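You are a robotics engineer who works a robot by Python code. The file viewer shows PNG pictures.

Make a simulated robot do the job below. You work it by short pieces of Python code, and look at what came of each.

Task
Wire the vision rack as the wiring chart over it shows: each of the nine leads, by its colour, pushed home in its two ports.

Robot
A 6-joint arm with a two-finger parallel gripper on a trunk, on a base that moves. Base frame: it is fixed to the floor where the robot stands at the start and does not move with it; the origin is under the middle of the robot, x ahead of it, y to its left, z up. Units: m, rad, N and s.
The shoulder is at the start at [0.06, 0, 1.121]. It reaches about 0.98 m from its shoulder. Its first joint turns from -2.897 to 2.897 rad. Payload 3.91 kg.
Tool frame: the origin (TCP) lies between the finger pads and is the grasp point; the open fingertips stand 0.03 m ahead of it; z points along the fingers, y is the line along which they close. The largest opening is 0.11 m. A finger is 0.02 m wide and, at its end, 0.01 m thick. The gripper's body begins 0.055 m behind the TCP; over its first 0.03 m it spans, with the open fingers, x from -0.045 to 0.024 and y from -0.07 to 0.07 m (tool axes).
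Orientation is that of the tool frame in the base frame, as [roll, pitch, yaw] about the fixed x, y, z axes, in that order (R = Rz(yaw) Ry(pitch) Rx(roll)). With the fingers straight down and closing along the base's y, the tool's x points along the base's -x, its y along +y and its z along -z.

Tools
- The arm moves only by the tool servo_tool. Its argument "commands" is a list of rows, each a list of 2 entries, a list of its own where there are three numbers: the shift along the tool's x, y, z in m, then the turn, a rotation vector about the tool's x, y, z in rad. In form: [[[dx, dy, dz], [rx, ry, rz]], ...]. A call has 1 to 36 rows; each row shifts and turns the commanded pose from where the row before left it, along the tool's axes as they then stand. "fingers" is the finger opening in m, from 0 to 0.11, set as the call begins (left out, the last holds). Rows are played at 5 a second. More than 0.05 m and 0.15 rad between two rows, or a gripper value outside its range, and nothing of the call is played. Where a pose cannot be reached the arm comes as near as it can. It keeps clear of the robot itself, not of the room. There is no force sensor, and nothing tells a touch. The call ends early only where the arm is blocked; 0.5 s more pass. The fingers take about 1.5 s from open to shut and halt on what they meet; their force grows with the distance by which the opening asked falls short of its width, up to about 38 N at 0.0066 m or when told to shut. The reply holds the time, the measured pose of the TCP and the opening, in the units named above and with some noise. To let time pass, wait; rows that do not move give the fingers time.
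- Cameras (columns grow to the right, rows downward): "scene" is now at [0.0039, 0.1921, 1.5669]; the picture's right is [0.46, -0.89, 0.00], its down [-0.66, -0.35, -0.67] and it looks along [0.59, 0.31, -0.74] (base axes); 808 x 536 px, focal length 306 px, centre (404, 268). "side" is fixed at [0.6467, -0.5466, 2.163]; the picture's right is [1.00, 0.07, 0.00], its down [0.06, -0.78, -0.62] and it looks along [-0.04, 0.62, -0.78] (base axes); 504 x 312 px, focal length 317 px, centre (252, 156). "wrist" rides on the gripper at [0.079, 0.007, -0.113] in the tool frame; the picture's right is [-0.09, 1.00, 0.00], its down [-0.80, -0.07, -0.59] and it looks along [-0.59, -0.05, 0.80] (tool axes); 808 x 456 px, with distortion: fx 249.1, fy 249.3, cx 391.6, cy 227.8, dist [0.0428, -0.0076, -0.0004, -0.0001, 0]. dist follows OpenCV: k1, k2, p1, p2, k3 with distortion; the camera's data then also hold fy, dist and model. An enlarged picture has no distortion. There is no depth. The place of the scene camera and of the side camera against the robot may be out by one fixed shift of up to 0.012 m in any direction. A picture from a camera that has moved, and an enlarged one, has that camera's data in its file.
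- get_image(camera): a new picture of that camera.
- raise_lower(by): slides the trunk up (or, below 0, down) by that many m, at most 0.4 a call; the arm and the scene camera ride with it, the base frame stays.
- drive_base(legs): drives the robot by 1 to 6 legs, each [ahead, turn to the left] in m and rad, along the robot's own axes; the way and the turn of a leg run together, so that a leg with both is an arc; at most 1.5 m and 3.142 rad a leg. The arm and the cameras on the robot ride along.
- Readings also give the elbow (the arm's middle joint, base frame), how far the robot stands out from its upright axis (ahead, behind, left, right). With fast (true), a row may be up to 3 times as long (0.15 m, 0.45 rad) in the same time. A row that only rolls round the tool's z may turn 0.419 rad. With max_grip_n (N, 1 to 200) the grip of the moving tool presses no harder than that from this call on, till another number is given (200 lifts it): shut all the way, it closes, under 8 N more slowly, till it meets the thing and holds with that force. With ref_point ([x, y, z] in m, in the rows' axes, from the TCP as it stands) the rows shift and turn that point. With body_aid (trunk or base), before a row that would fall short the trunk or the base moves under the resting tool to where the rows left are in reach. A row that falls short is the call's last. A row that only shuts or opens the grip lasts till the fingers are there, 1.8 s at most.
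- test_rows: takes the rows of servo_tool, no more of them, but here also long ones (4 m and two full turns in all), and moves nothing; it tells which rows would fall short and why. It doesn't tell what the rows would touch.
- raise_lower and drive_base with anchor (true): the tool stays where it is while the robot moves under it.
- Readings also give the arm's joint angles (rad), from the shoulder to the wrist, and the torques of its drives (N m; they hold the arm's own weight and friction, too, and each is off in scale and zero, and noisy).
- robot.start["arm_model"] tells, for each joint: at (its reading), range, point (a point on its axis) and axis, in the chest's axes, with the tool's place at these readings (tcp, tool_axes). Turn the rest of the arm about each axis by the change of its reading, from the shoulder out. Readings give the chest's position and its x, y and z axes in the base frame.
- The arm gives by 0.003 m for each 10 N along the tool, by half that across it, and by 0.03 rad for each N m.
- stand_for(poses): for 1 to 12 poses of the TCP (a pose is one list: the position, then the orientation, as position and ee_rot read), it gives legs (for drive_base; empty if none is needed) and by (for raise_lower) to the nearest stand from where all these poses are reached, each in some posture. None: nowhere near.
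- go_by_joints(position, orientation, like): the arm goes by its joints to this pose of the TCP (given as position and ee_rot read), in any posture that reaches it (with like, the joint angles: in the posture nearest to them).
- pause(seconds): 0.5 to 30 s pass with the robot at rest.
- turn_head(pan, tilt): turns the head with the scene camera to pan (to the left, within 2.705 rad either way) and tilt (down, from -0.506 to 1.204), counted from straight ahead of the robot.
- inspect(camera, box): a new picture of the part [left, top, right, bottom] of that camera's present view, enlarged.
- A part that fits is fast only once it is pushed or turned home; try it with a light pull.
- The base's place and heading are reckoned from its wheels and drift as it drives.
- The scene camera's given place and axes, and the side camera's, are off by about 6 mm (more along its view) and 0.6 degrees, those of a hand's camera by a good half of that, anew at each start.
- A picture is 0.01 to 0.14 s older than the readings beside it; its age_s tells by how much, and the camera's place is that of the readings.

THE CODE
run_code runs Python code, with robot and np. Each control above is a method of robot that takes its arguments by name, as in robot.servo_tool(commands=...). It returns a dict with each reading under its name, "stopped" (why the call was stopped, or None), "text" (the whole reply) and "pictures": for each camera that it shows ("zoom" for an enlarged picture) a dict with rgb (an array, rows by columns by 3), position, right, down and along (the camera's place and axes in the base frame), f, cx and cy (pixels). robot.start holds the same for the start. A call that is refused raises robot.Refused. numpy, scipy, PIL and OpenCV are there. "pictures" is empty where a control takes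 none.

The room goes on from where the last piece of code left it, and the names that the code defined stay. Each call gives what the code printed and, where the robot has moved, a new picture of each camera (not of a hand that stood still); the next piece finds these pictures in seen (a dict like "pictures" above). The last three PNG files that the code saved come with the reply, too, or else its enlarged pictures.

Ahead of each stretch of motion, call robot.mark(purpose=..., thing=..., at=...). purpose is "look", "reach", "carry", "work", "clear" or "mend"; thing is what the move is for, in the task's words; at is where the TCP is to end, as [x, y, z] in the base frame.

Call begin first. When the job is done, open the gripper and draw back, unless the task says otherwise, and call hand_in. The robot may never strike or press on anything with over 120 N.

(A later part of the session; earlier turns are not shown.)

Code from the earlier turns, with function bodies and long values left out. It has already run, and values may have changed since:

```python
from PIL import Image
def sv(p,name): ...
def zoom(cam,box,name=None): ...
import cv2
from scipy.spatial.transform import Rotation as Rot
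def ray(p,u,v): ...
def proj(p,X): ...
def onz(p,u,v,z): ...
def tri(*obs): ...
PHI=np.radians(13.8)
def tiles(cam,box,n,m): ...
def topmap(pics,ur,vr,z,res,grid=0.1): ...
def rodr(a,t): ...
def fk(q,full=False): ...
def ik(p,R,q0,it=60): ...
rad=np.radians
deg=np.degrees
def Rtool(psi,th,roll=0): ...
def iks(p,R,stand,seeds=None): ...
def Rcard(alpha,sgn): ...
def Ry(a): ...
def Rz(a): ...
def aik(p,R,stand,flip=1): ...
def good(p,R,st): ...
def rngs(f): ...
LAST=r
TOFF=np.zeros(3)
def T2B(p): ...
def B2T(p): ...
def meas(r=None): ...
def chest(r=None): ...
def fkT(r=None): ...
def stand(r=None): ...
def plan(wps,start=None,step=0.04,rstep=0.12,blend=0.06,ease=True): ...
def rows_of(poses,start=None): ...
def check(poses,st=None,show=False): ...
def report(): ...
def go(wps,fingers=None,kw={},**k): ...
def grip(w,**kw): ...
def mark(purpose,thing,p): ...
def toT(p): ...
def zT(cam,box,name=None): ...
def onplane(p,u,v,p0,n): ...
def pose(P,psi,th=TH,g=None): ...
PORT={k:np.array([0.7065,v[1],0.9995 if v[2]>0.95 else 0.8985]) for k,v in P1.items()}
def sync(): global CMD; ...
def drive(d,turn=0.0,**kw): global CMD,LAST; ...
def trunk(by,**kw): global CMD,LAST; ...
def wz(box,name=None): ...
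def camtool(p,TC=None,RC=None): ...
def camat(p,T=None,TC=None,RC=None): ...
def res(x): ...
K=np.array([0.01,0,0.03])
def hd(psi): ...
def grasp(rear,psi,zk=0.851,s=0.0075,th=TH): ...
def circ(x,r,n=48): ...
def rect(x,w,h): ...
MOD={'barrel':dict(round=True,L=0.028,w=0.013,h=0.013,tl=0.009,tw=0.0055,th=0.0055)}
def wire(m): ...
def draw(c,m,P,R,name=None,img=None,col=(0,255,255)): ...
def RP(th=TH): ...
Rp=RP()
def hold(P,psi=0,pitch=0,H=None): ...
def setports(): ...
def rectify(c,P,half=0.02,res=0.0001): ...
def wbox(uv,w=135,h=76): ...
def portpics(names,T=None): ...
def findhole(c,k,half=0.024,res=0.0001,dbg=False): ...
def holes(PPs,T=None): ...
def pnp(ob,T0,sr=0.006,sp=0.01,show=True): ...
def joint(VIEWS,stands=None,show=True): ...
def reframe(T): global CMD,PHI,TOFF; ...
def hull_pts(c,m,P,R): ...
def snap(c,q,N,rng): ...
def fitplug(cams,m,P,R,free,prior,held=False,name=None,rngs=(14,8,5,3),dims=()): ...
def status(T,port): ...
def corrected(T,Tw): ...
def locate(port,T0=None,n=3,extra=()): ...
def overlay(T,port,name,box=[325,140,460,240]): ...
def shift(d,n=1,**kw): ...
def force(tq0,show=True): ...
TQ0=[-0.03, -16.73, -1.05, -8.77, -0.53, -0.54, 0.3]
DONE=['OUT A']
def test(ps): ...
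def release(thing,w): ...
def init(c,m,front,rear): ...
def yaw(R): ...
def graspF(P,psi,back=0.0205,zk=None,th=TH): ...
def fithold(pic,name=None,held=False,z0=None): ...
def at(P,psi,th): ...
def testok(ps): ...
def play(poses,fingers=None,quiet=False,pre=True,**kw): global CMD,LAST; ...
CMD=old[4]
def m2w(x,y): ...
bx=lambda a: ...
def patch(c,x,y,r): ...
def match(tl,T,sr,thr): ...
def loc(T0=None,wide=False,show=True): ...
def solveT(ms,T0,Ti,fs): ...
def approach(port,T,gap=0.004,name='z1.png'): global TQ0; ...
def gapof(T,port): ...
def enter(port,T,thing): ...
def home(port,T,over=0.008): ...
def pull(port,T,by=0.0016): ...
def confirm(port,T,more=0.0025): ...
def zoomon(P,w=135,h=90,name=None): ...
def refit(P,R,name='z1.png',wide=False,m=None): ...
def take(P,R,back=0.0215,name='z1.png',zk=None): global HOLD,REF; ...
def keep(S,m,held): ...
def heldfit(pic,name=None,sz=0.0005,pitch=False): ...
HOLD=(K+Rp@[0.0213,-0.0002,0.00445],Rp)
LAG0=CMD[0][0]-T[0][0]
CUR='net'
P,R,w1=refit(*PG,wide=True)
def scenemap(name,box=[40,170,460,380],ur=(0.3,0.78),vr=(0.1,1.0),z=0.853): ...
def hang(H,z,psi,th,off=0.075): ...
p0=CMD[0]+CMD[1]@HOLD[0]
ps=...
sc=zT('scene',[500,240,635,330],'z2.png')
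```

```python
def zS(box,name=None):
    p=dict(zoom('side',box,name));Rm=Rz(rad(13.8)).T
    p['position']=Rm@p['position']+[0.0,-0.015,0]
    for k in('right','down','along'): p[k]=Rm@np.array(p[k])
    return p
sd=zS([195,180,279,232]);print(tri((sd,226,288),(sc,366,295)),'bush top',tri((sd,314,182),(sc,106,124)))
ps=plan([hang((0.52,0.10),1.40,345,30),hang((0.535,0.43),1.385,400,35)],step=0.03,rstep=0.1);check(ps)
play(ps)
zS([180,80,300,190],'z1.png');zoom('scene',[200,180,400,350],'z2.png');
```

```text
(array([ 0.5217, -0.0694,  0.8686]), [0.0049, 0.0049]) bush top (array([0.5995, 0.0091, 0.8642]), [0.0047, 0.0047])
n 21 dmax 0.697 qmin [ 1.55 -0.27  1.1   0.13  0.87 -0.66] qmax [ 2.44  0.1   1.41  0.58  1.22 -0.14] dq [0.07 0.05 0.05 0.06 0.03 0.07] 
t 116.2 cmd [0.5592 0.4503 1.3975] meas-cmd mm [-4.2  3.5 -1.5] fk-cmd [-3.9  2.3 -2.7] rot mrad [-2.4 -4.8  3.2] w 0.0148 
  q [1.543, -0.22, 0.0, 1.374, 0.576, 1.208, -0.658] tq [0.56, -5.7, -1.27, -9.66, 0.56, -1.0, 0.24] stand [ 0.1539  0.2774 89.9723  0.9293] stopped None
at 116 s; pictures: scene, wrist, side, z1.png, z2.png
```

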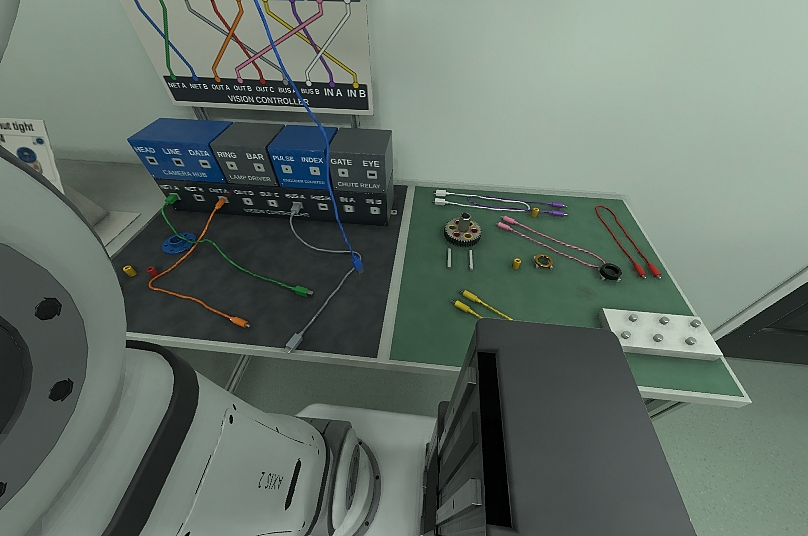

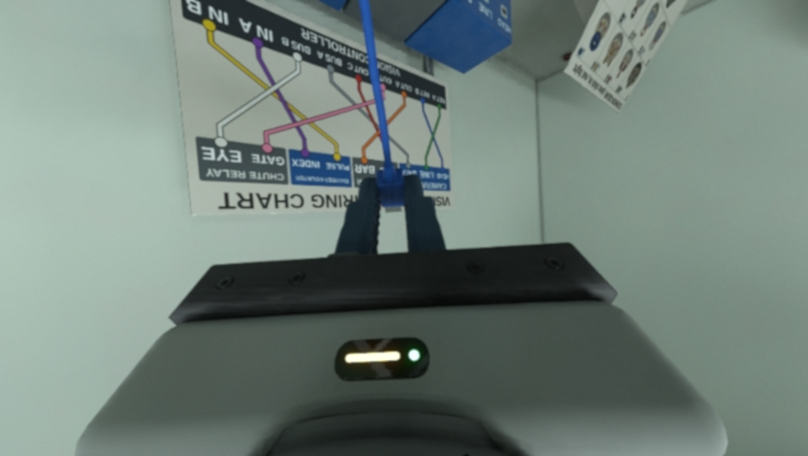

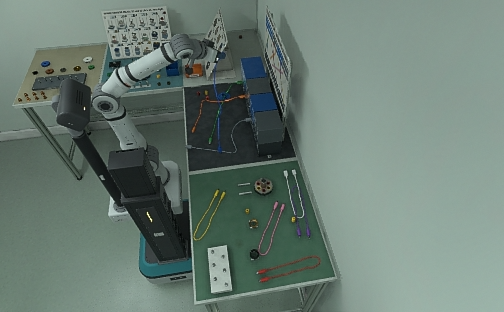

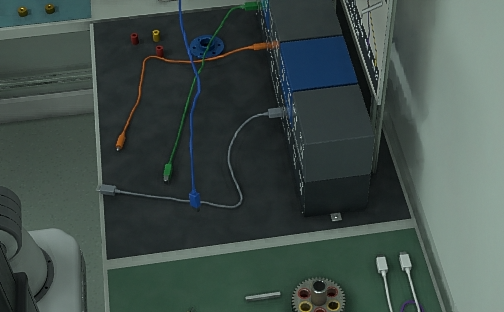

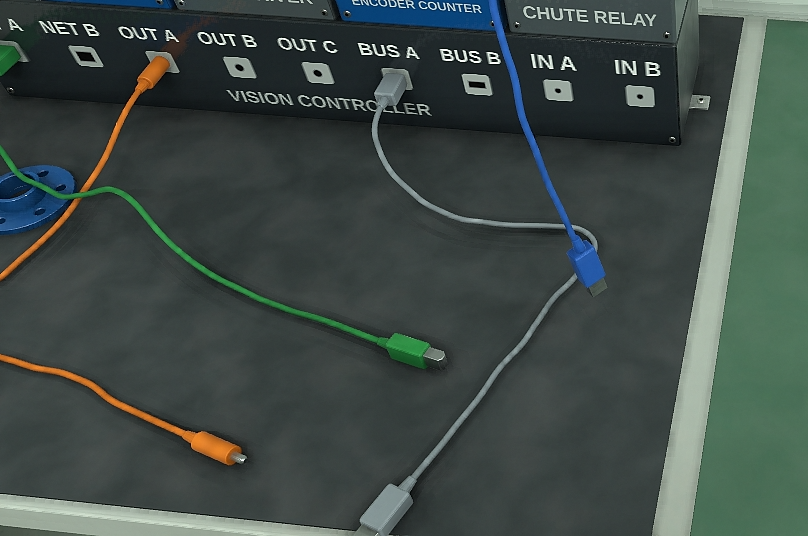

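```python
sd=zS([185,120,269,172],'z1.png');sc=zT('scene',[280,220,415,310],'z2.png')
```

```text
at 120 s; pictures: z1.png, z2.png
```

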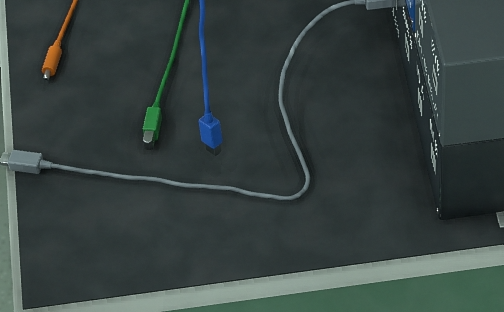

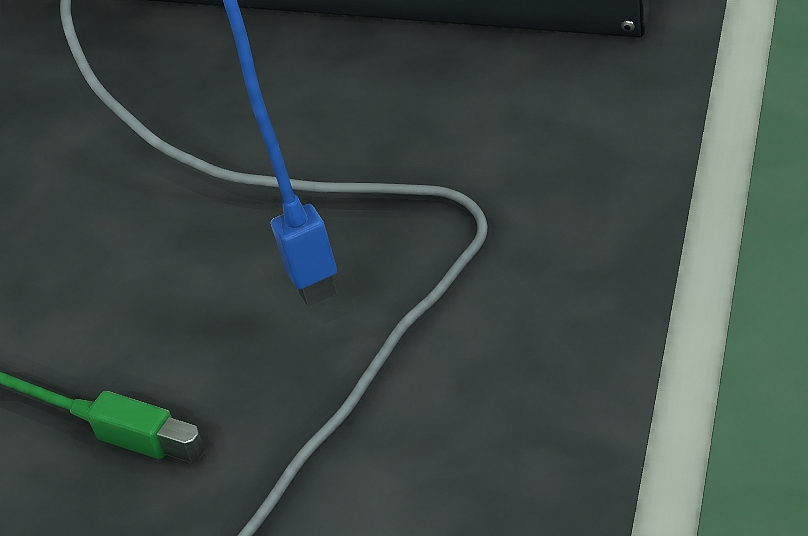

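```python
ps=plan([hang((0.55,0.48),1.35,45,38),hang((0.56,0.61),1.21,40,50),hang((0.555,0.73),1.07,22,60),hold((0.64,0.81,0.94),3),hold(PORT['NET B']-[0.032,0,0])],step=0.03);check(ps)
play(ps)
T=loc(wide=True);status(T,'NET B');a1=overlay(T,'NET B','z1.png',box=[325,140,460,250])
e,H=heldfit(a1,'z2.png');heldfit(a1,sz=0.003,pitch=True)
zoom('scene',[130,190,400,360],'z3.png');
```

```text
n 23 dmax 0.646 qmin [ 0.66 -0.2   1.36 -0.54  0.85 -0.65] qmax [1.52 0.63 1.55 0.57 1.21 1.19] dq [0.07 0.06 0.04 0.07 0.05 0.13] 
t 126.3 cmd [0.6468 0.8155 0.9267] meas-cmd mm [-1.9  3.5 -1.9] fk-cmd [-3.5  3.1 -2.3] rot mrad [-2.2 -3.4  0.1] w 0.0148 
  q [0.677, 0.634, 0.0, 1.389, -0.548, 0.846, 1.203] tq [0.31, -23.25, -1.25, -8.9, -0.67, -0.52, 0.22] stand [ 0.1537  0.2775 89.9723  0.9293] stopped None
loc n 75 inl 72 med 0.06 mm T-CMD mm [-2.58  3.69 -2.52] mrad [ 0.4  0.5 -1.5]
NET B tip-port mm [-23.59   3.64  -2.54] face gap 34.59 roll,pitch,yaw deg [ 0.02  0.03 -0.09]
fit [-0.31 -0.13  0.46] inl 76/79
held fit [21.0393 -0.1308  4.781 ] HOLD [21.3475  0.      4.319 ]
fit [  0.56  -0.19   0.13 -22.74] inl 74/77
held fit [21.9076 -0.1881  4.4512] HOLD [21.3475  0.      4.319 ]
at 126 s; pictures: scene, wrist, side, z1.png, z2.png, z3.png
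```

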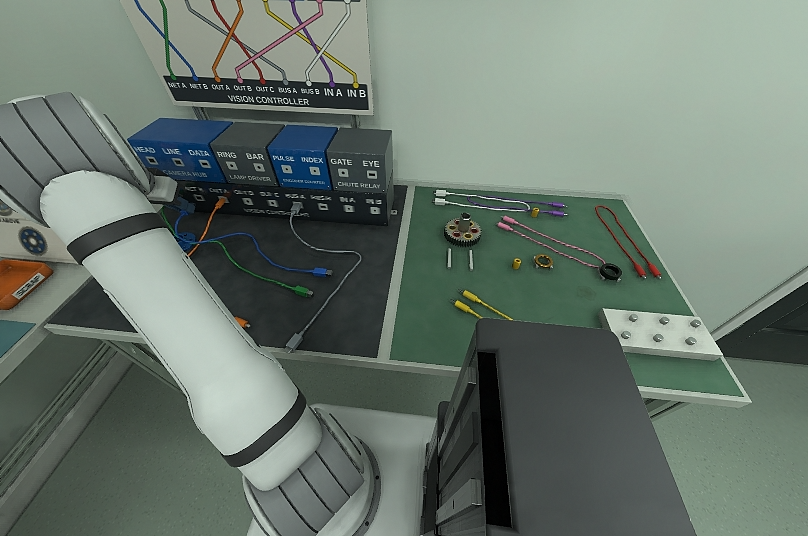

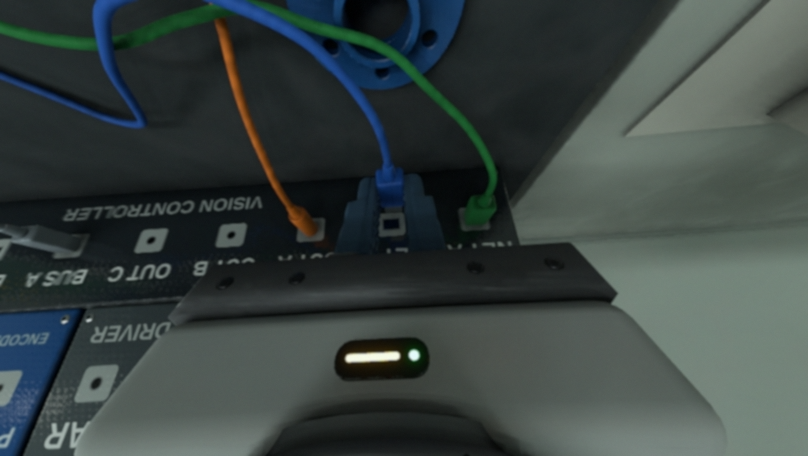

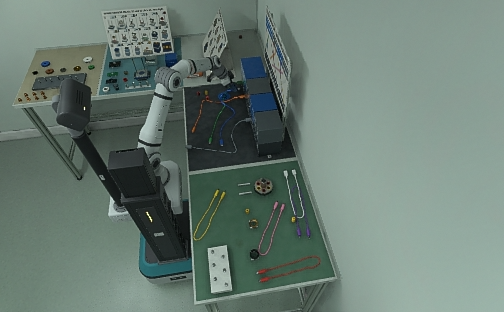

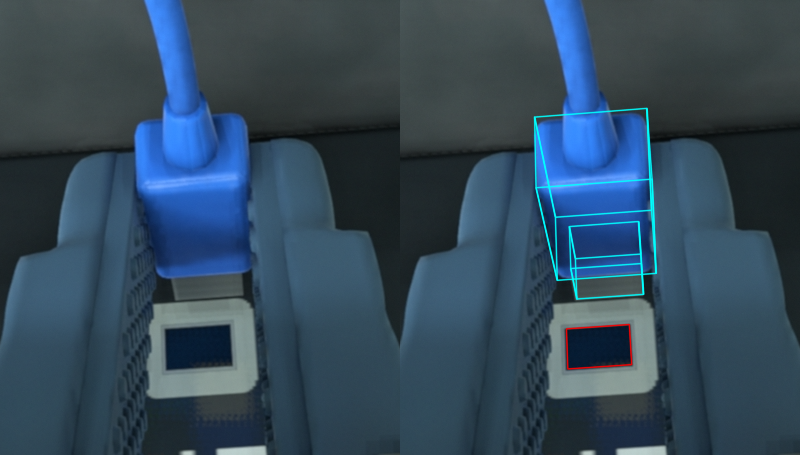

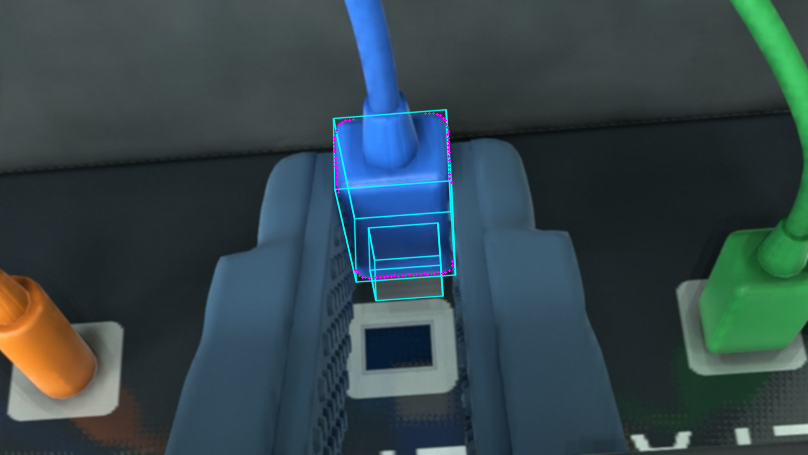

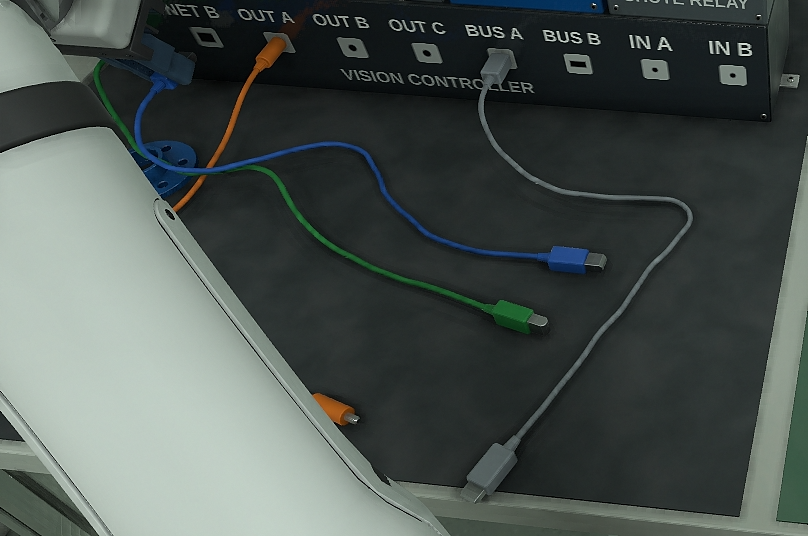

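```python
TOFF=TOFF+[0,0,0.0007];ZTAB=0.8504;ZK=0.8513
def adopt(T):
    """take the located pose as the present aim (free air only)"""
    global CMD,TOFF
    f=fkT()[0];TOFF=TOFF+0.7*(Rz(PHI)@((f-T[0])*[1,1,0]))
    CMD=(T[0].copy(),Rot.from_rotvec(0.5*Rot.from_matrix(T[1]@CMD[1].T).as_rotvec()).as_matrix()@CMD[1])
def sethold(e,R=None):
    global HOLD
    HOLD=(K+Rp@np.array(e),Rp if R is None else R)
def plugin(port,T,thing,lo=-0.0018,hi=0.0003):
    global LAG0
    T,a2=approach(port,T,name='z1.png');LAG0=CMD[0][0]-T[0][0]
    T=enter(port,T,thing);overlay(T,port,'z2.png')
    if gapof(T,port)>MOD[CUR]['tl']-0.002: print('NOT ENTERED');return T,False
    T=home(port,T,over=0.0095)
    g=gapof(T,port);lag=CMD[0][0]-T[0][0]-LAG0;print('lag',lag)
    if not lo<g<hi:
        T,adv=confirm(port,T,0.003);print('advanced',adv);g=gapof(T,port)
        if adv>0.0004 or not lo-0.001<g<hi+0.0007: overlay(T,port,'z3.png');print('CHECK');return T,False
    T=pull(port,T);out=gapof(T,port)-g;print('came out by %.2f mm'%(out*1e3));overlay(T,port,'z3.png')
    ok=out<0.0003
    if ok: DONE.append(port)
    Image.fromarray(np.hstack([np.array(Image.open('z%d.png'%i))[:,x:x+400] for i,x in((1,400),(2,0),(3,0),(3,400))])).save('z3.png')
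    import os;os.remove('z1.png');os.remove('z2.png')
    return T,ok
adopt(T);sethold([0.0213,-0.00018,0.0047])
T,ok=plugin('NET B',T,'blue lead, plug into NET B');print(ok)
```

```text
loc n 100 inl 97 med 0.04 mm T-CMD mm [-0.7   0.32  0.64] mrad [-0.3  1.7 -2.4]
NET B tip-port mm [-4.74  0.25  0.59] face gap 15.74 roll,pitch,yaw deg [-0.03  0.08 -0.09]
loc n 95 inl 91 med 0.04 mm T-CMD mm [-2.26  0.32  1.1 ] mrad [ 0.8  6.5 -4.3]
NET B tip-port mm [ 2.81 -0.05  0.27] face gap 8.19 roll,pitch,yaw deg [ 0.06  0.28 -0.11]
force on plug N [ 4.3  0.7 -0.4]
loc n 93 inl 90 med 0.04 mm T-CMD mm [-9.08  0.45  1.49] mrad [-2.6 20.4 -4.8]
NET B tip-port mm [11.74 -0.02  0.13] face gap -0.74 roll,pitch,yaw deg [-0.13  1.07 -0.14]
force on plug N [23.1  0.4 -0.6]
lag 0.008385783588918838
loc n 94 inl 91 med 0.04 mm T-CMD mm [0.41 0.34 0.9 ] mrad [ 0.7  2.8 -4. ]
NET B tip-port mm [11.72 -0.02  0.21] face gap -0.72 roll,pitch,yaw deg [ 0.06  0.06 -0.09]
force on plug N [-1.4 -0.7 -0.3]
came out by 0.02 mm
True
at 130 s; pictures: scene, wrist, side, z3.png
```

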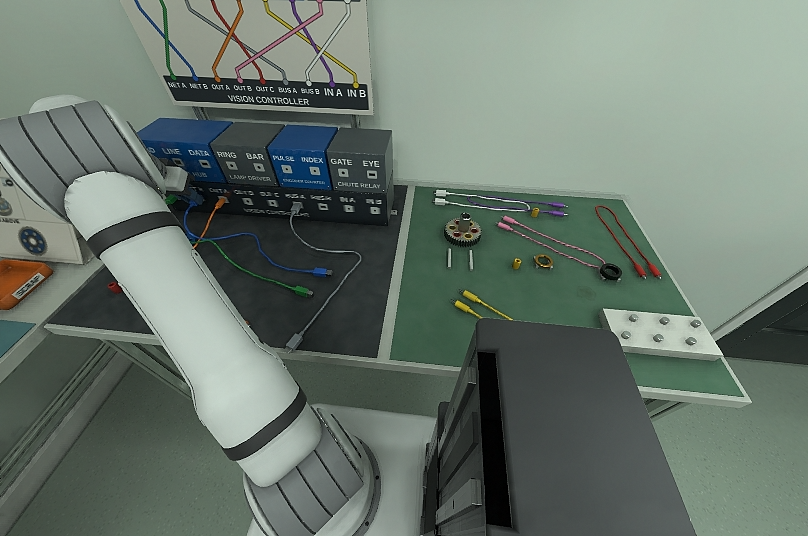

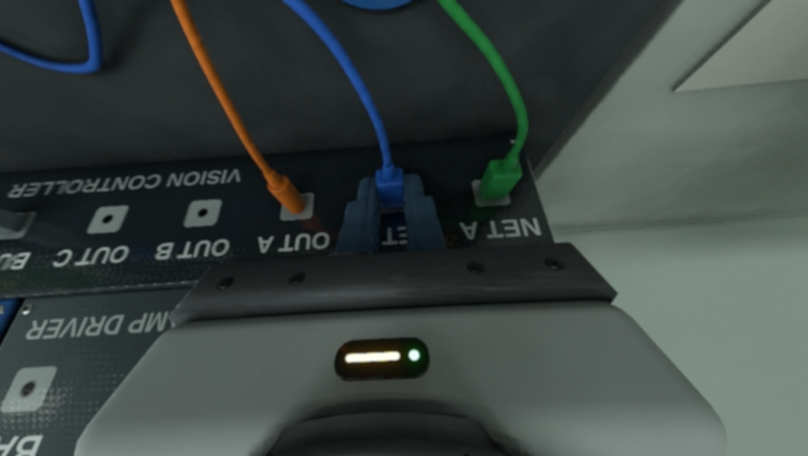

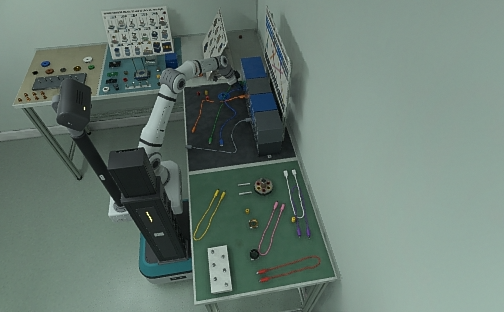

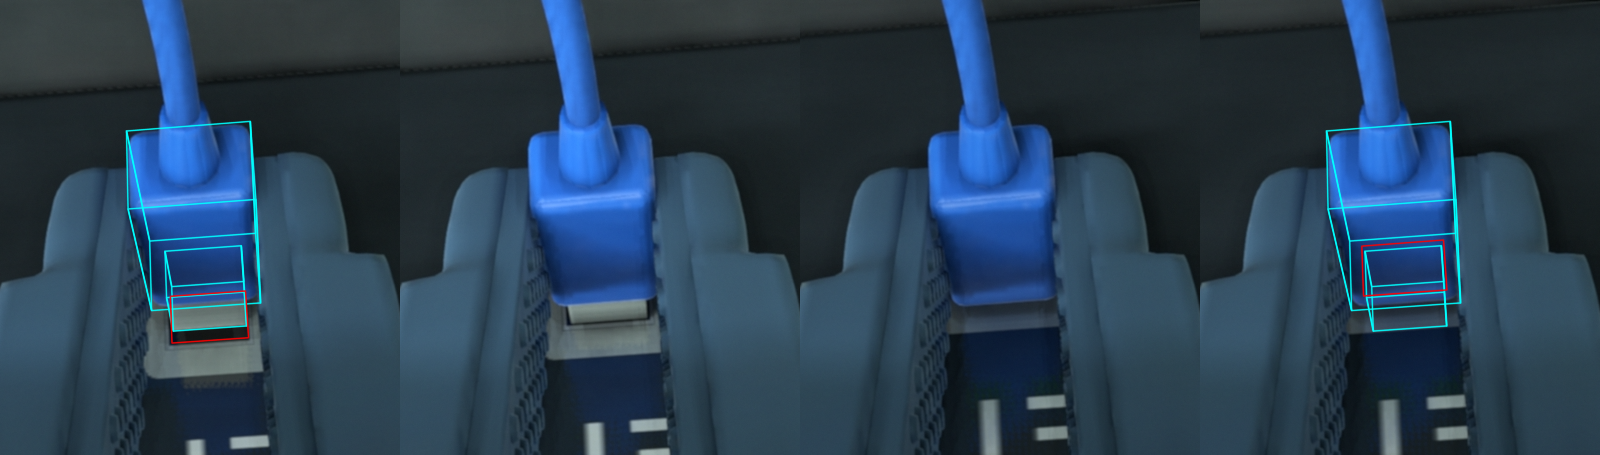

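```python
def pull(port,T,by=0.0022):
    lag=CMD[0][0]-T[0][0]-LAG0;shift([-(lag+by),0,0],2,quiet=True)
    T=loc(show=False);status(T,port);force(TQ0);return T
def release(thing,w,d=0.0017):
    mark('clear',thing,CMD[0]-0.04*CMD[1][:,2]);play([(CMD[0]+[d,0,0],CMD[1])],w,quiet=True)
release('blue lead, plug in NET B',0.024,0.001)
s1=zT('scene',[245,235,380,325])
def side_of(m): return dict(m,w=m['h'],h=m['w'],tw=m['th'],th=m['tw'])
def crop(c,P,img=None,r=(90,65)):
    q=np.round(proj(c,P)).astype(int);img=c['rgb'] if img is None else img
    return cv2.getRectSubPix(np.ascontiguousarray(img),(2*r[0],2*r[1]),(float(q[0]),float(q[1])))
def flat_or_side(c,m,P0,psi):
    out=[];ims=[]
    for nm,mm_ in(('flat',m),('side',side_of(m))):
        o=c['position'];P=o+(P0-o)*(ZTAB+mm_['h']/2-o[2])/(P0[2]-o[2])
        P,R,_=fitplug([c],mm_,P,Rz(rad(psi)),[0,1,5],[.005,.005,.2],rngs=(20,12,8,5,3));print(nm,P,yaw(R));out.append((P,R));ims.append(crop(c,P-0.008*R[:,0],draw(c,mm_,P,R)))
    return out,np.hstack([crop(c,P-0.008*R[:,0])]+ims)
sv(s1,'z2.png')
S=toT(seen['scene'])
a,b=onz(S,326,273,0.857),onz(S,314,271.5,0.857);ob_,im1=flat_or_side(s1,MOD['net'],a,deg(np.arctan2(*(a-b)[[1,0]])))
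a,b=onz(S,307,293,0.857),onz(S,295,289,0.857);og_,im2=flat_or_side(s1,MOD['net'],a,deg(np.arctan2(*(a-b)[[1,0]])))
Image.fromarray(np.vstack([im1,im2])).resize((1350,650),Image.BICUBIC).save('z1.png')
```

```text
fit [-0.12  0.32 30.3 ] inl 121/131
flat [0.5229 0.441  0.8564] -90.53172968524918
fit [-0.59  0.31 39.48] inl 100/132
side [0.5211 0.4406 0.8585] -90.00582934474056
fit [ 0.1   0.59 -3.33] inl 59/125
flat [0.4636 0.4645 0.8564] -104.29647322596091
fit [ 1.06  0.19 19.41] inl 115/123
side [0.4615 0.4626 0.8585] -102.99320716353466
at 131 s; pictures: scene, wrist, side, z2.png, z1.png
```

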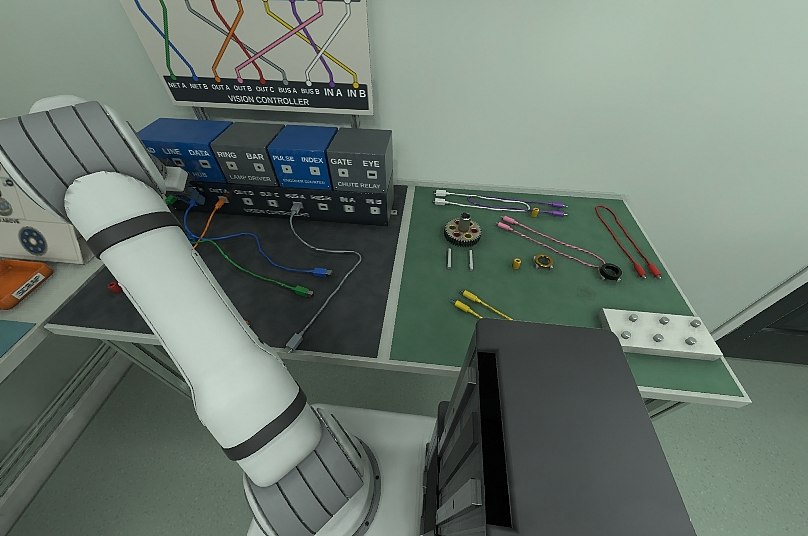

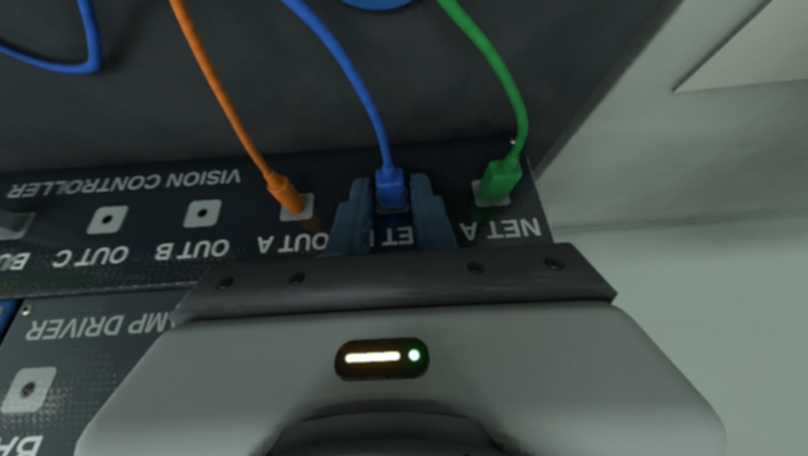

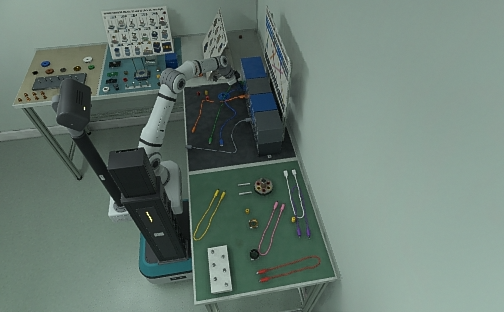

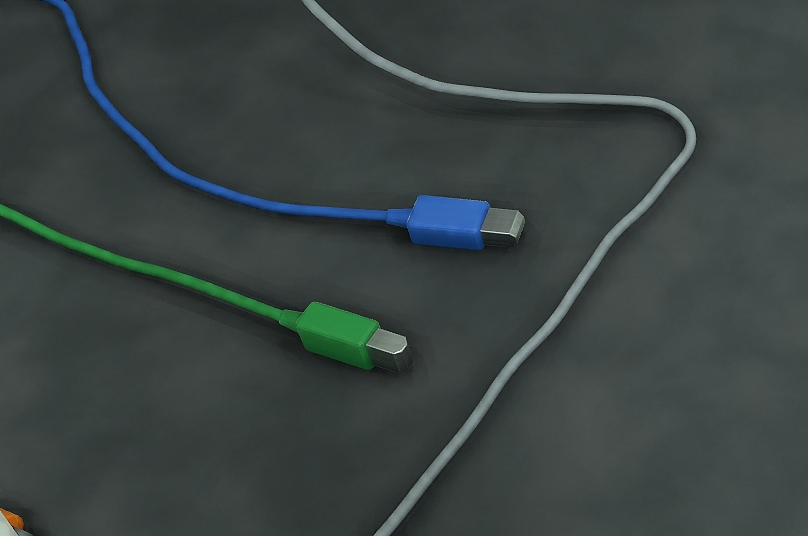

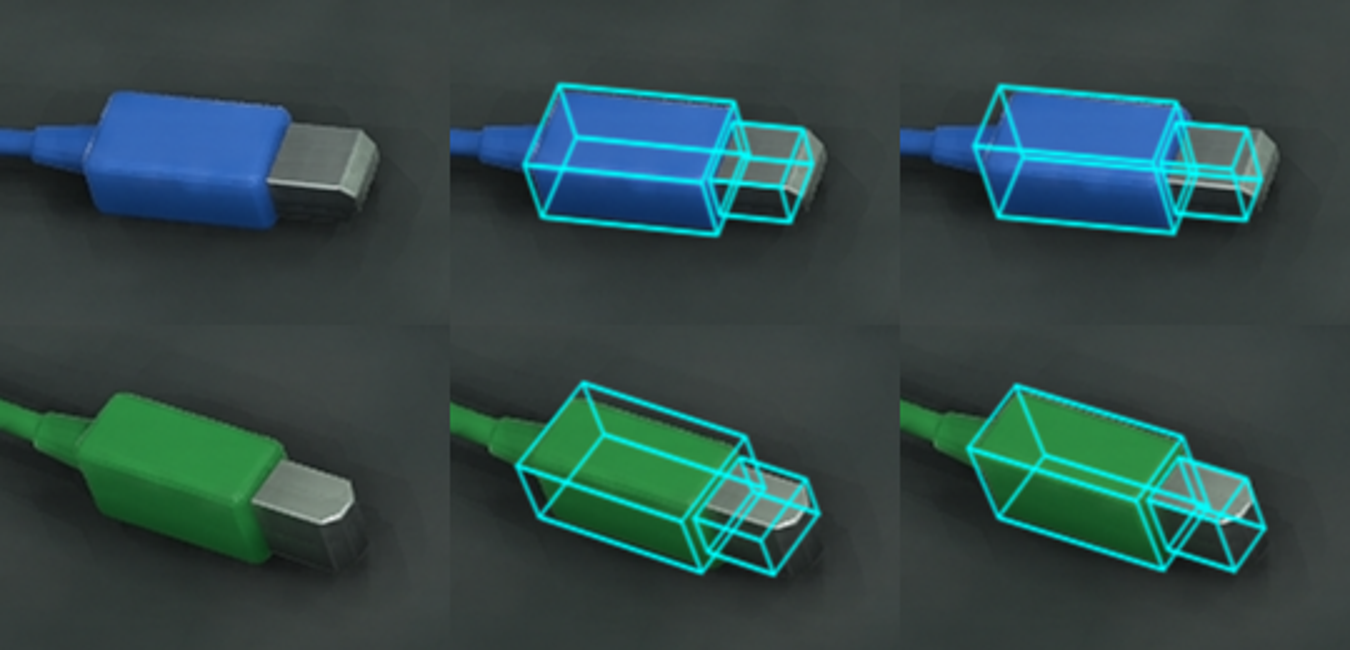

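```python
def leave(): return (CMD[0]-0.05*CMD[1][:,2]+[-0.01,0,0],CMD[1])
SOFF=np.array([0.005,0.0,0])
CUR='net';P,R=ob_[0];P=P+SOFF;pg,Rg=graspF(P,yaw(R))
ps=plan([leave(),((0.57,0.64,1.0),Rtool(-45,62)),(pg-0.05*Rg[:,2],Rg)]);check(ps)
mark('reach','blue lead, second plug',pg)
play(ps,0.026)
P,R,w1=refit(P,R,wide=True)
```

```text
n 17 dmax 0.657 qmin [ 0.68  0.27  1.31 -0.56  0.88  1.13] qmax [ 0.97  0.66  1.98 -0.45  1.25  2.4 ] dq [0.04 0.05 0.06 0.02 0.04 0.11] 
t 134.8 cmd [0.5283 0.4929 0.9256] meas-cmd mm [ 1.6 -0.3 -1.2] fk-cmd [1.8 0.  0.6] rot mrad [ 1.6 -5.7  5.5] w 0.0259 
  q [0.97, 0.267, 0.0, 1.981, -0.452, 1.241, 2.4] tq [-0.5, -15.57, -1.35, -7.49, -0.57, 0.23, 0.18] stand [ 0.1551  0.2789 89.9723  0.9303] stopped None
fit [ 7.34 -1.25 -7.5 ] inl 120/122
[0.5265 0.4337 0.8564] -90.96132172002822
at 135 s; pictures: scene, wrist, side, z1.png
```

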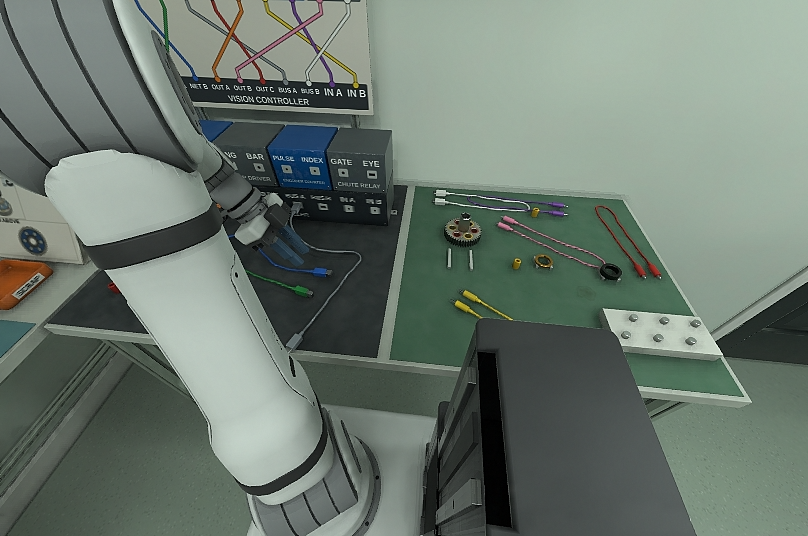

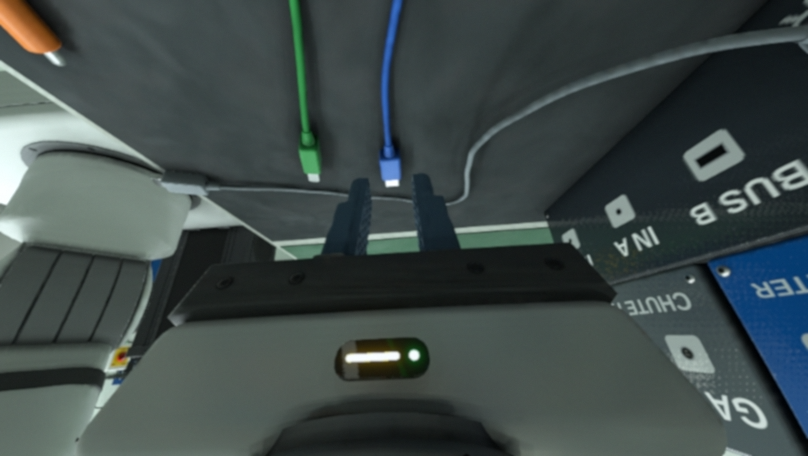

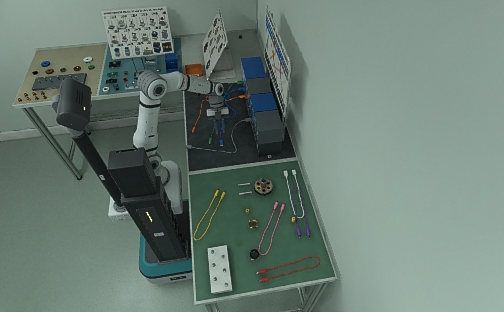

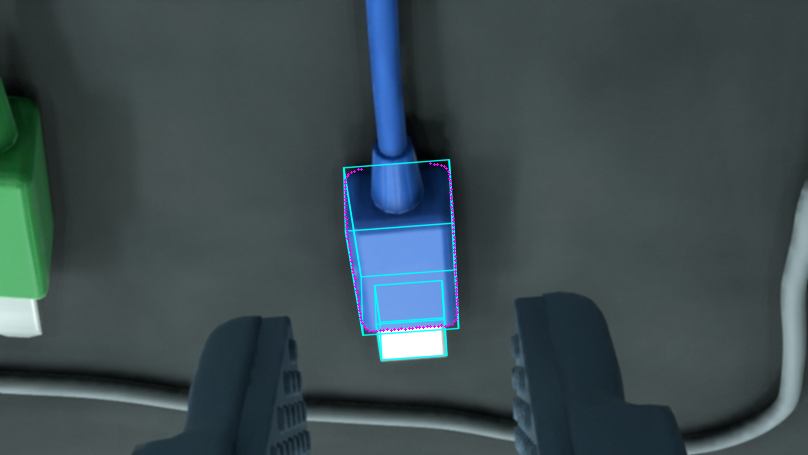

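```python
take(P,R)
assert 0.0135<LAST['width']<0.0165
mark('carry','blue lead, plug to HEAD',hold(PORT['HEAD'])[0])
p0=CMD[0]+CMD[1]@HOLD[0]
ps=plan([at(p0+[0.003,0.01,0.05],-90,60),hold((0.61,0.58,1.06),-20),hold((0.655,0.80,1.04),0),hold(PORT['HEAD']-[0.032,0,0])],step=0.035);check(ps)
play(ps)
T=loc(wide=True);status(T,'HEAD');a1=overlay(T,'HEAD','z2.png',box=[325,140,460,250])
e,H=heldfit(a1);heldfit(a1,sz=0.003,pitch=True)
zS([180,70,300,170],'z3.png');
```

```text
t 137.0 cmd [0.527  0.4615 0.8823] meas-cmd mm [ 3.1 -1.1  0.4] fk-cmd [ 1.8 -0.8  1.2] rot mrad [-1.5 -4.8  6.5] w 0.0149 
  q [1.03, 0.297, 0.0, 2.08, -0.497, 1.11, 2.428] tq [0.17, -14.64, -1.13, -6.96, -0.46, 0.22, 0.2] stand [ 0.1551  0.2787 89.9779  0.9303] stopped None
fit [-0.12  0.49 -1.02 -0.41] inl 118/121
in hand [21.3844  0.4902  3.9778]
n 23 dmax 0.722 qmin [ 0.62  0.1   0.93 -0.57  1.08  1.05] qmax [ 1.02  0.73  2.06 -0.45  1.24  2.41] dq [0.03 0.09 0.11 0.02 0.06 0.12] 
t 142.1 cmd [0.6468 0.8815 1.027 ] meas-cmd mm [-1.3 -0.4  0.7] fk-cmd [-0.2 -0.5  1.5] rot mrad [-1.4 -7.4  3.6] w 0.0149 
  q [0.62, 0.73, 0.0, 0.937, -0.461, 1.187, 1.061] tq [0.25, -25.03, -1.47, -9.76, -0.69, -0.55, 0.25] stand [ 0.1551  0.2788 89.9723  0.9303] stopped None
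loc n 143 inl 137 med 0.06 mm T-CMD mm [-1.44  0.47  0.38] mrad [-1.2 -3.3 -2. ]
HEAD tip-port mm [-22.35   0.36   0.51] face gap 33.35 roll,pitch,yaw deg [-0.07 -0.19 -0.11]
fit [-0.93 -0.04  0.92] inl 74/79
held fit [20.4587 -0.0402  4.899 ] HOLD [21.3844  0.      3.9778]
fit [  0.03  -0.09   0.56 -26.42] inl 74/77
held fit [21.4182 -0.0922  4.5367] HOLD [21.3844  0.      3.9778]
at 142 s; pictures: scene, wrist, side, z1.png, z2.png, z3.png
```

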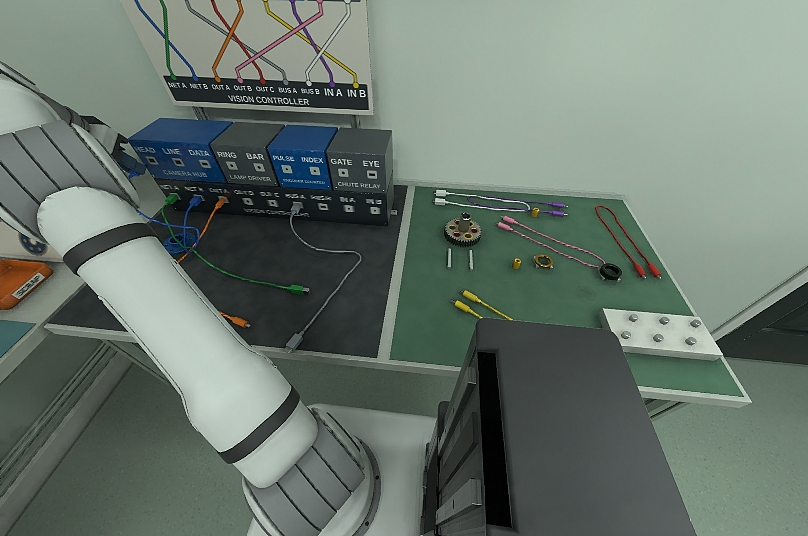

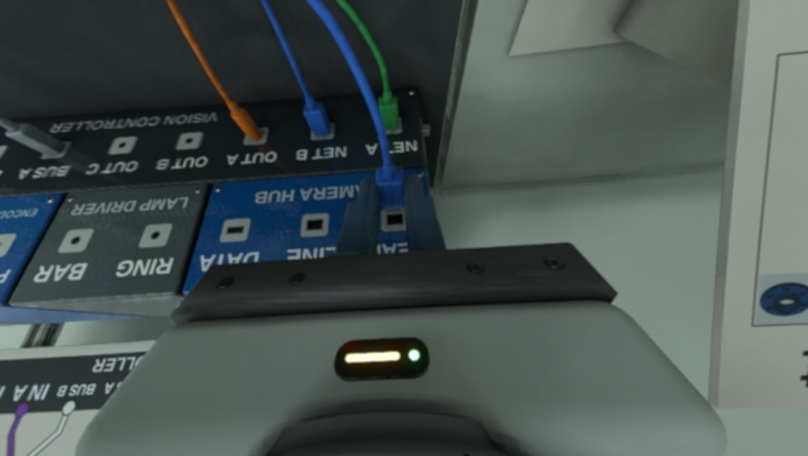

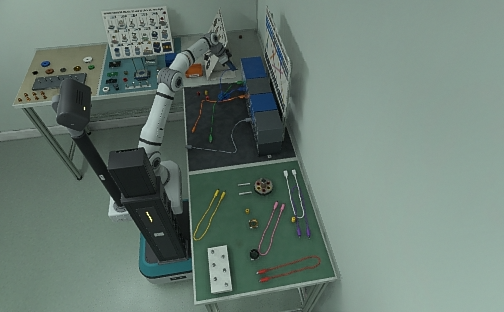

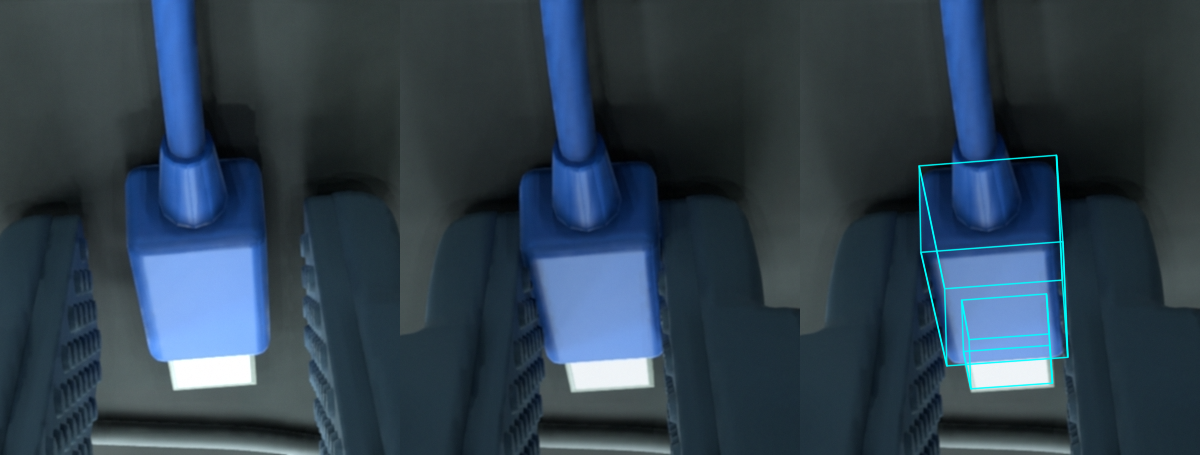

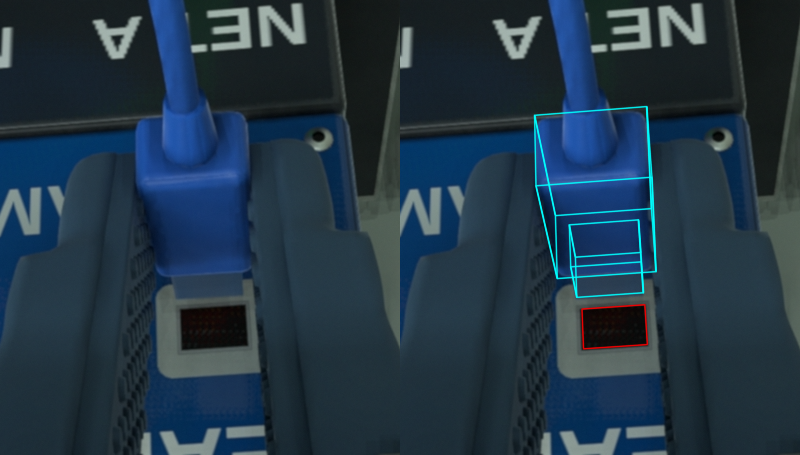

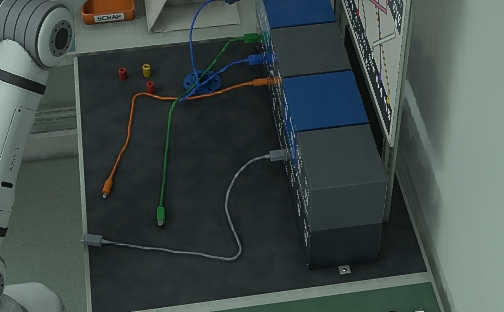

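```python
adopt(T);sethold([0.0209,-0.00015,0.0046])
T,ok=plugin('HEAD',T,'blue lead, plug into HEAD');print(ok)
if ok:
    release('blue lead, plug in HEAD',0.026)
    s1=zT('scene',[235,245,370,335])
    S=toT(robot.get_image(camera='scene')['pictures']['scene'])
    a,b=onz(S,302,289.5,0.857),onz(S,290,288,0.857);og_,im2=flat_or_side(s1,MOD['net'],a,deg(np.arctan2(*(a-b)[[1,0]])))
    Image.fromarray(im2).resize((1350,325),Image.BICUBIC).save('z1.png')
```

```text
loc n 127 inl 122 med 0.06 mm T-CMD mm [-0.06 -0.97 -0.01] mrad [-1.4 -4.3 -3.3]
HEAD tip-port mm [-3.99 -1.08  0.09] face gap 14.99 roll,pitch,yaw deg [-0.05 -0.15 -0.13]
loc n 115 inl 111 med 0.04 mm T-CMD mm [-1.89 -1.    0.38] mrad [-5.9  6.   0.8]
HEAD tip-port mm [ 2.4   0.01 -0.  ] face gap 8.60 roll,pitch,yaw deg [-0.26  0.59  0.23]
force on plug N [3.7 3.1 1. ]
loc n 98 inl 94 med 0.04 mm T-CMD mm [-8.69 -0.73  0.86] mrad [-10.6  21.1  -1.6]
HEAD tip-port mm [11.46  0.05 -0.09] face gap -0.47 roll,pitch,yaw deg [-0.52  1.46  0.09]
force on plug N [20.6  5.8  2.1]
lag 0.00862631203626385
HEAD tip-port mm [11.42  0.03 -0.01] face gap -0.42 roll,pitch,yaw deg [-0.18  0.18  0.18]
force on plug N [-4.6  0.9  0.2]
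came out by 0.05 mm
True
fit [ 2.91 -1.96 -6.49] inl 73/114
flat [0.4678 0.4762 0.8564] -92.17686989525868
fit [  4.12  -2.51 -41.91] inl 116/124
side [0.4657 0.474  0.8585] -94.20602897104368
at 147 s; pictures: scene, wrist, side, z3.png, z1.png
```

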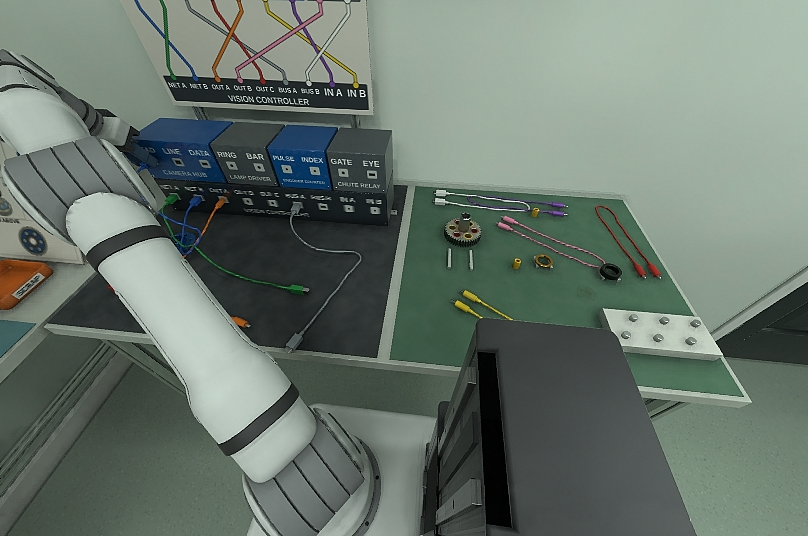

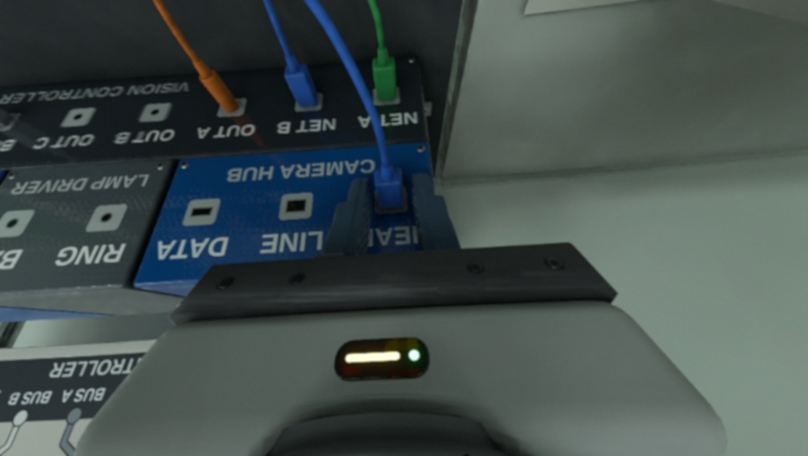

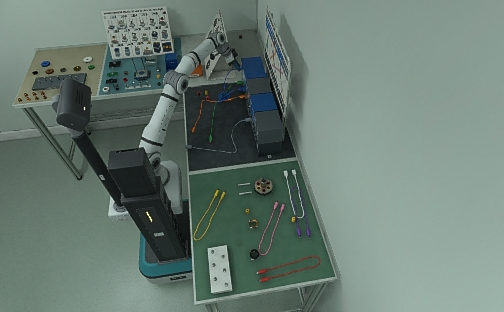

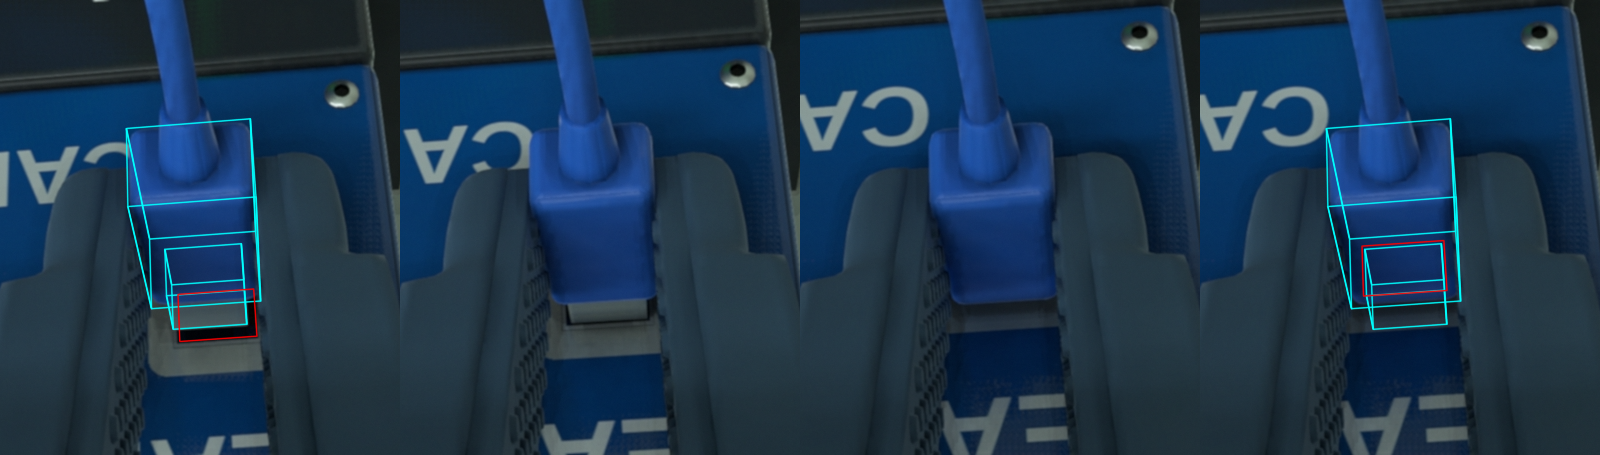

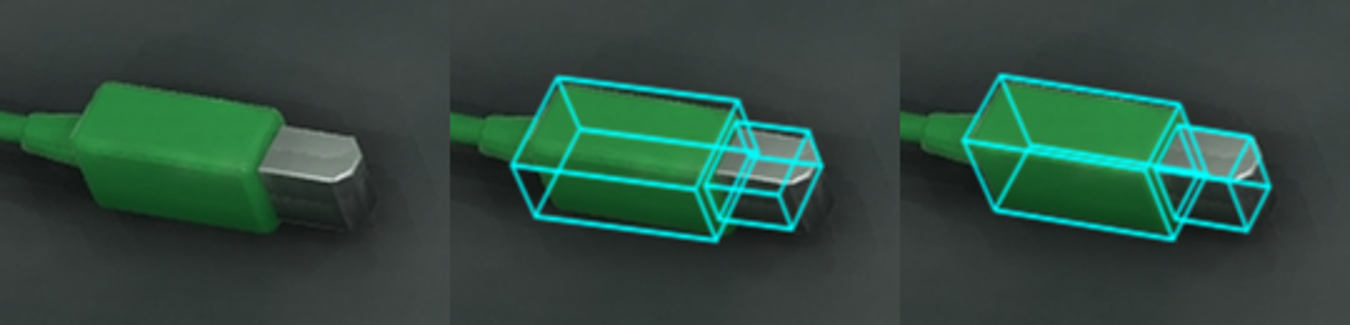

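```python
SOFF=np.array([0.0036,-0.007,0])
CUR='net';P,R=og_[1];P=P+SOFF;pg,Rg=graspF(P+0.012*R[:,1],yaw(R),back=0.015,zk=ZTAB+0.010)
ps=plan([leave(),((0.55,0.68,1.06),Rtool(-45,62)),(pg-0.04*Rg[:,2],Rg)]);check(ps)
mark('reach','green lead, second plug',pg)
play(ps,0.036)
P,R,w1=refit(P,R,wide=True,m=side_of(MOD['net']))
```

```text
n 17 dmax 0.740 qmin [ 0.62  0.22  0.79 -0.51  1.25  0.99] qmax [ 0.89  0.79  2.05 -0.39  1.38  2.51] dq [0.04 0.08 0.14 0.03 0.03 0.13] 
t 150.5 cmd [0.4843 0.5073 0.926 ] meas-cmd mm [1.7 0.8 0.5] fk-cmd [2.2 1.  0.9] rot mrad [-6.9 -6.1  8.2] w 0.0358 
  q [0.892, 0.222, 0.0, 2.044, -0.401, 1.272, 2.515] tq [-0.35, -13.7, -1.13, -8.27, -0.45, 0.28, 0.15] stand [ 0.155   0.2795 89.9779  0.9301] stopped None
fit [-0.53  1.41 -5.61] inl 109/123
[0.4707 0.4674 0.8585] -94.527335603518
at 150 s; pictures: scene, wrist, side, z1.png
```

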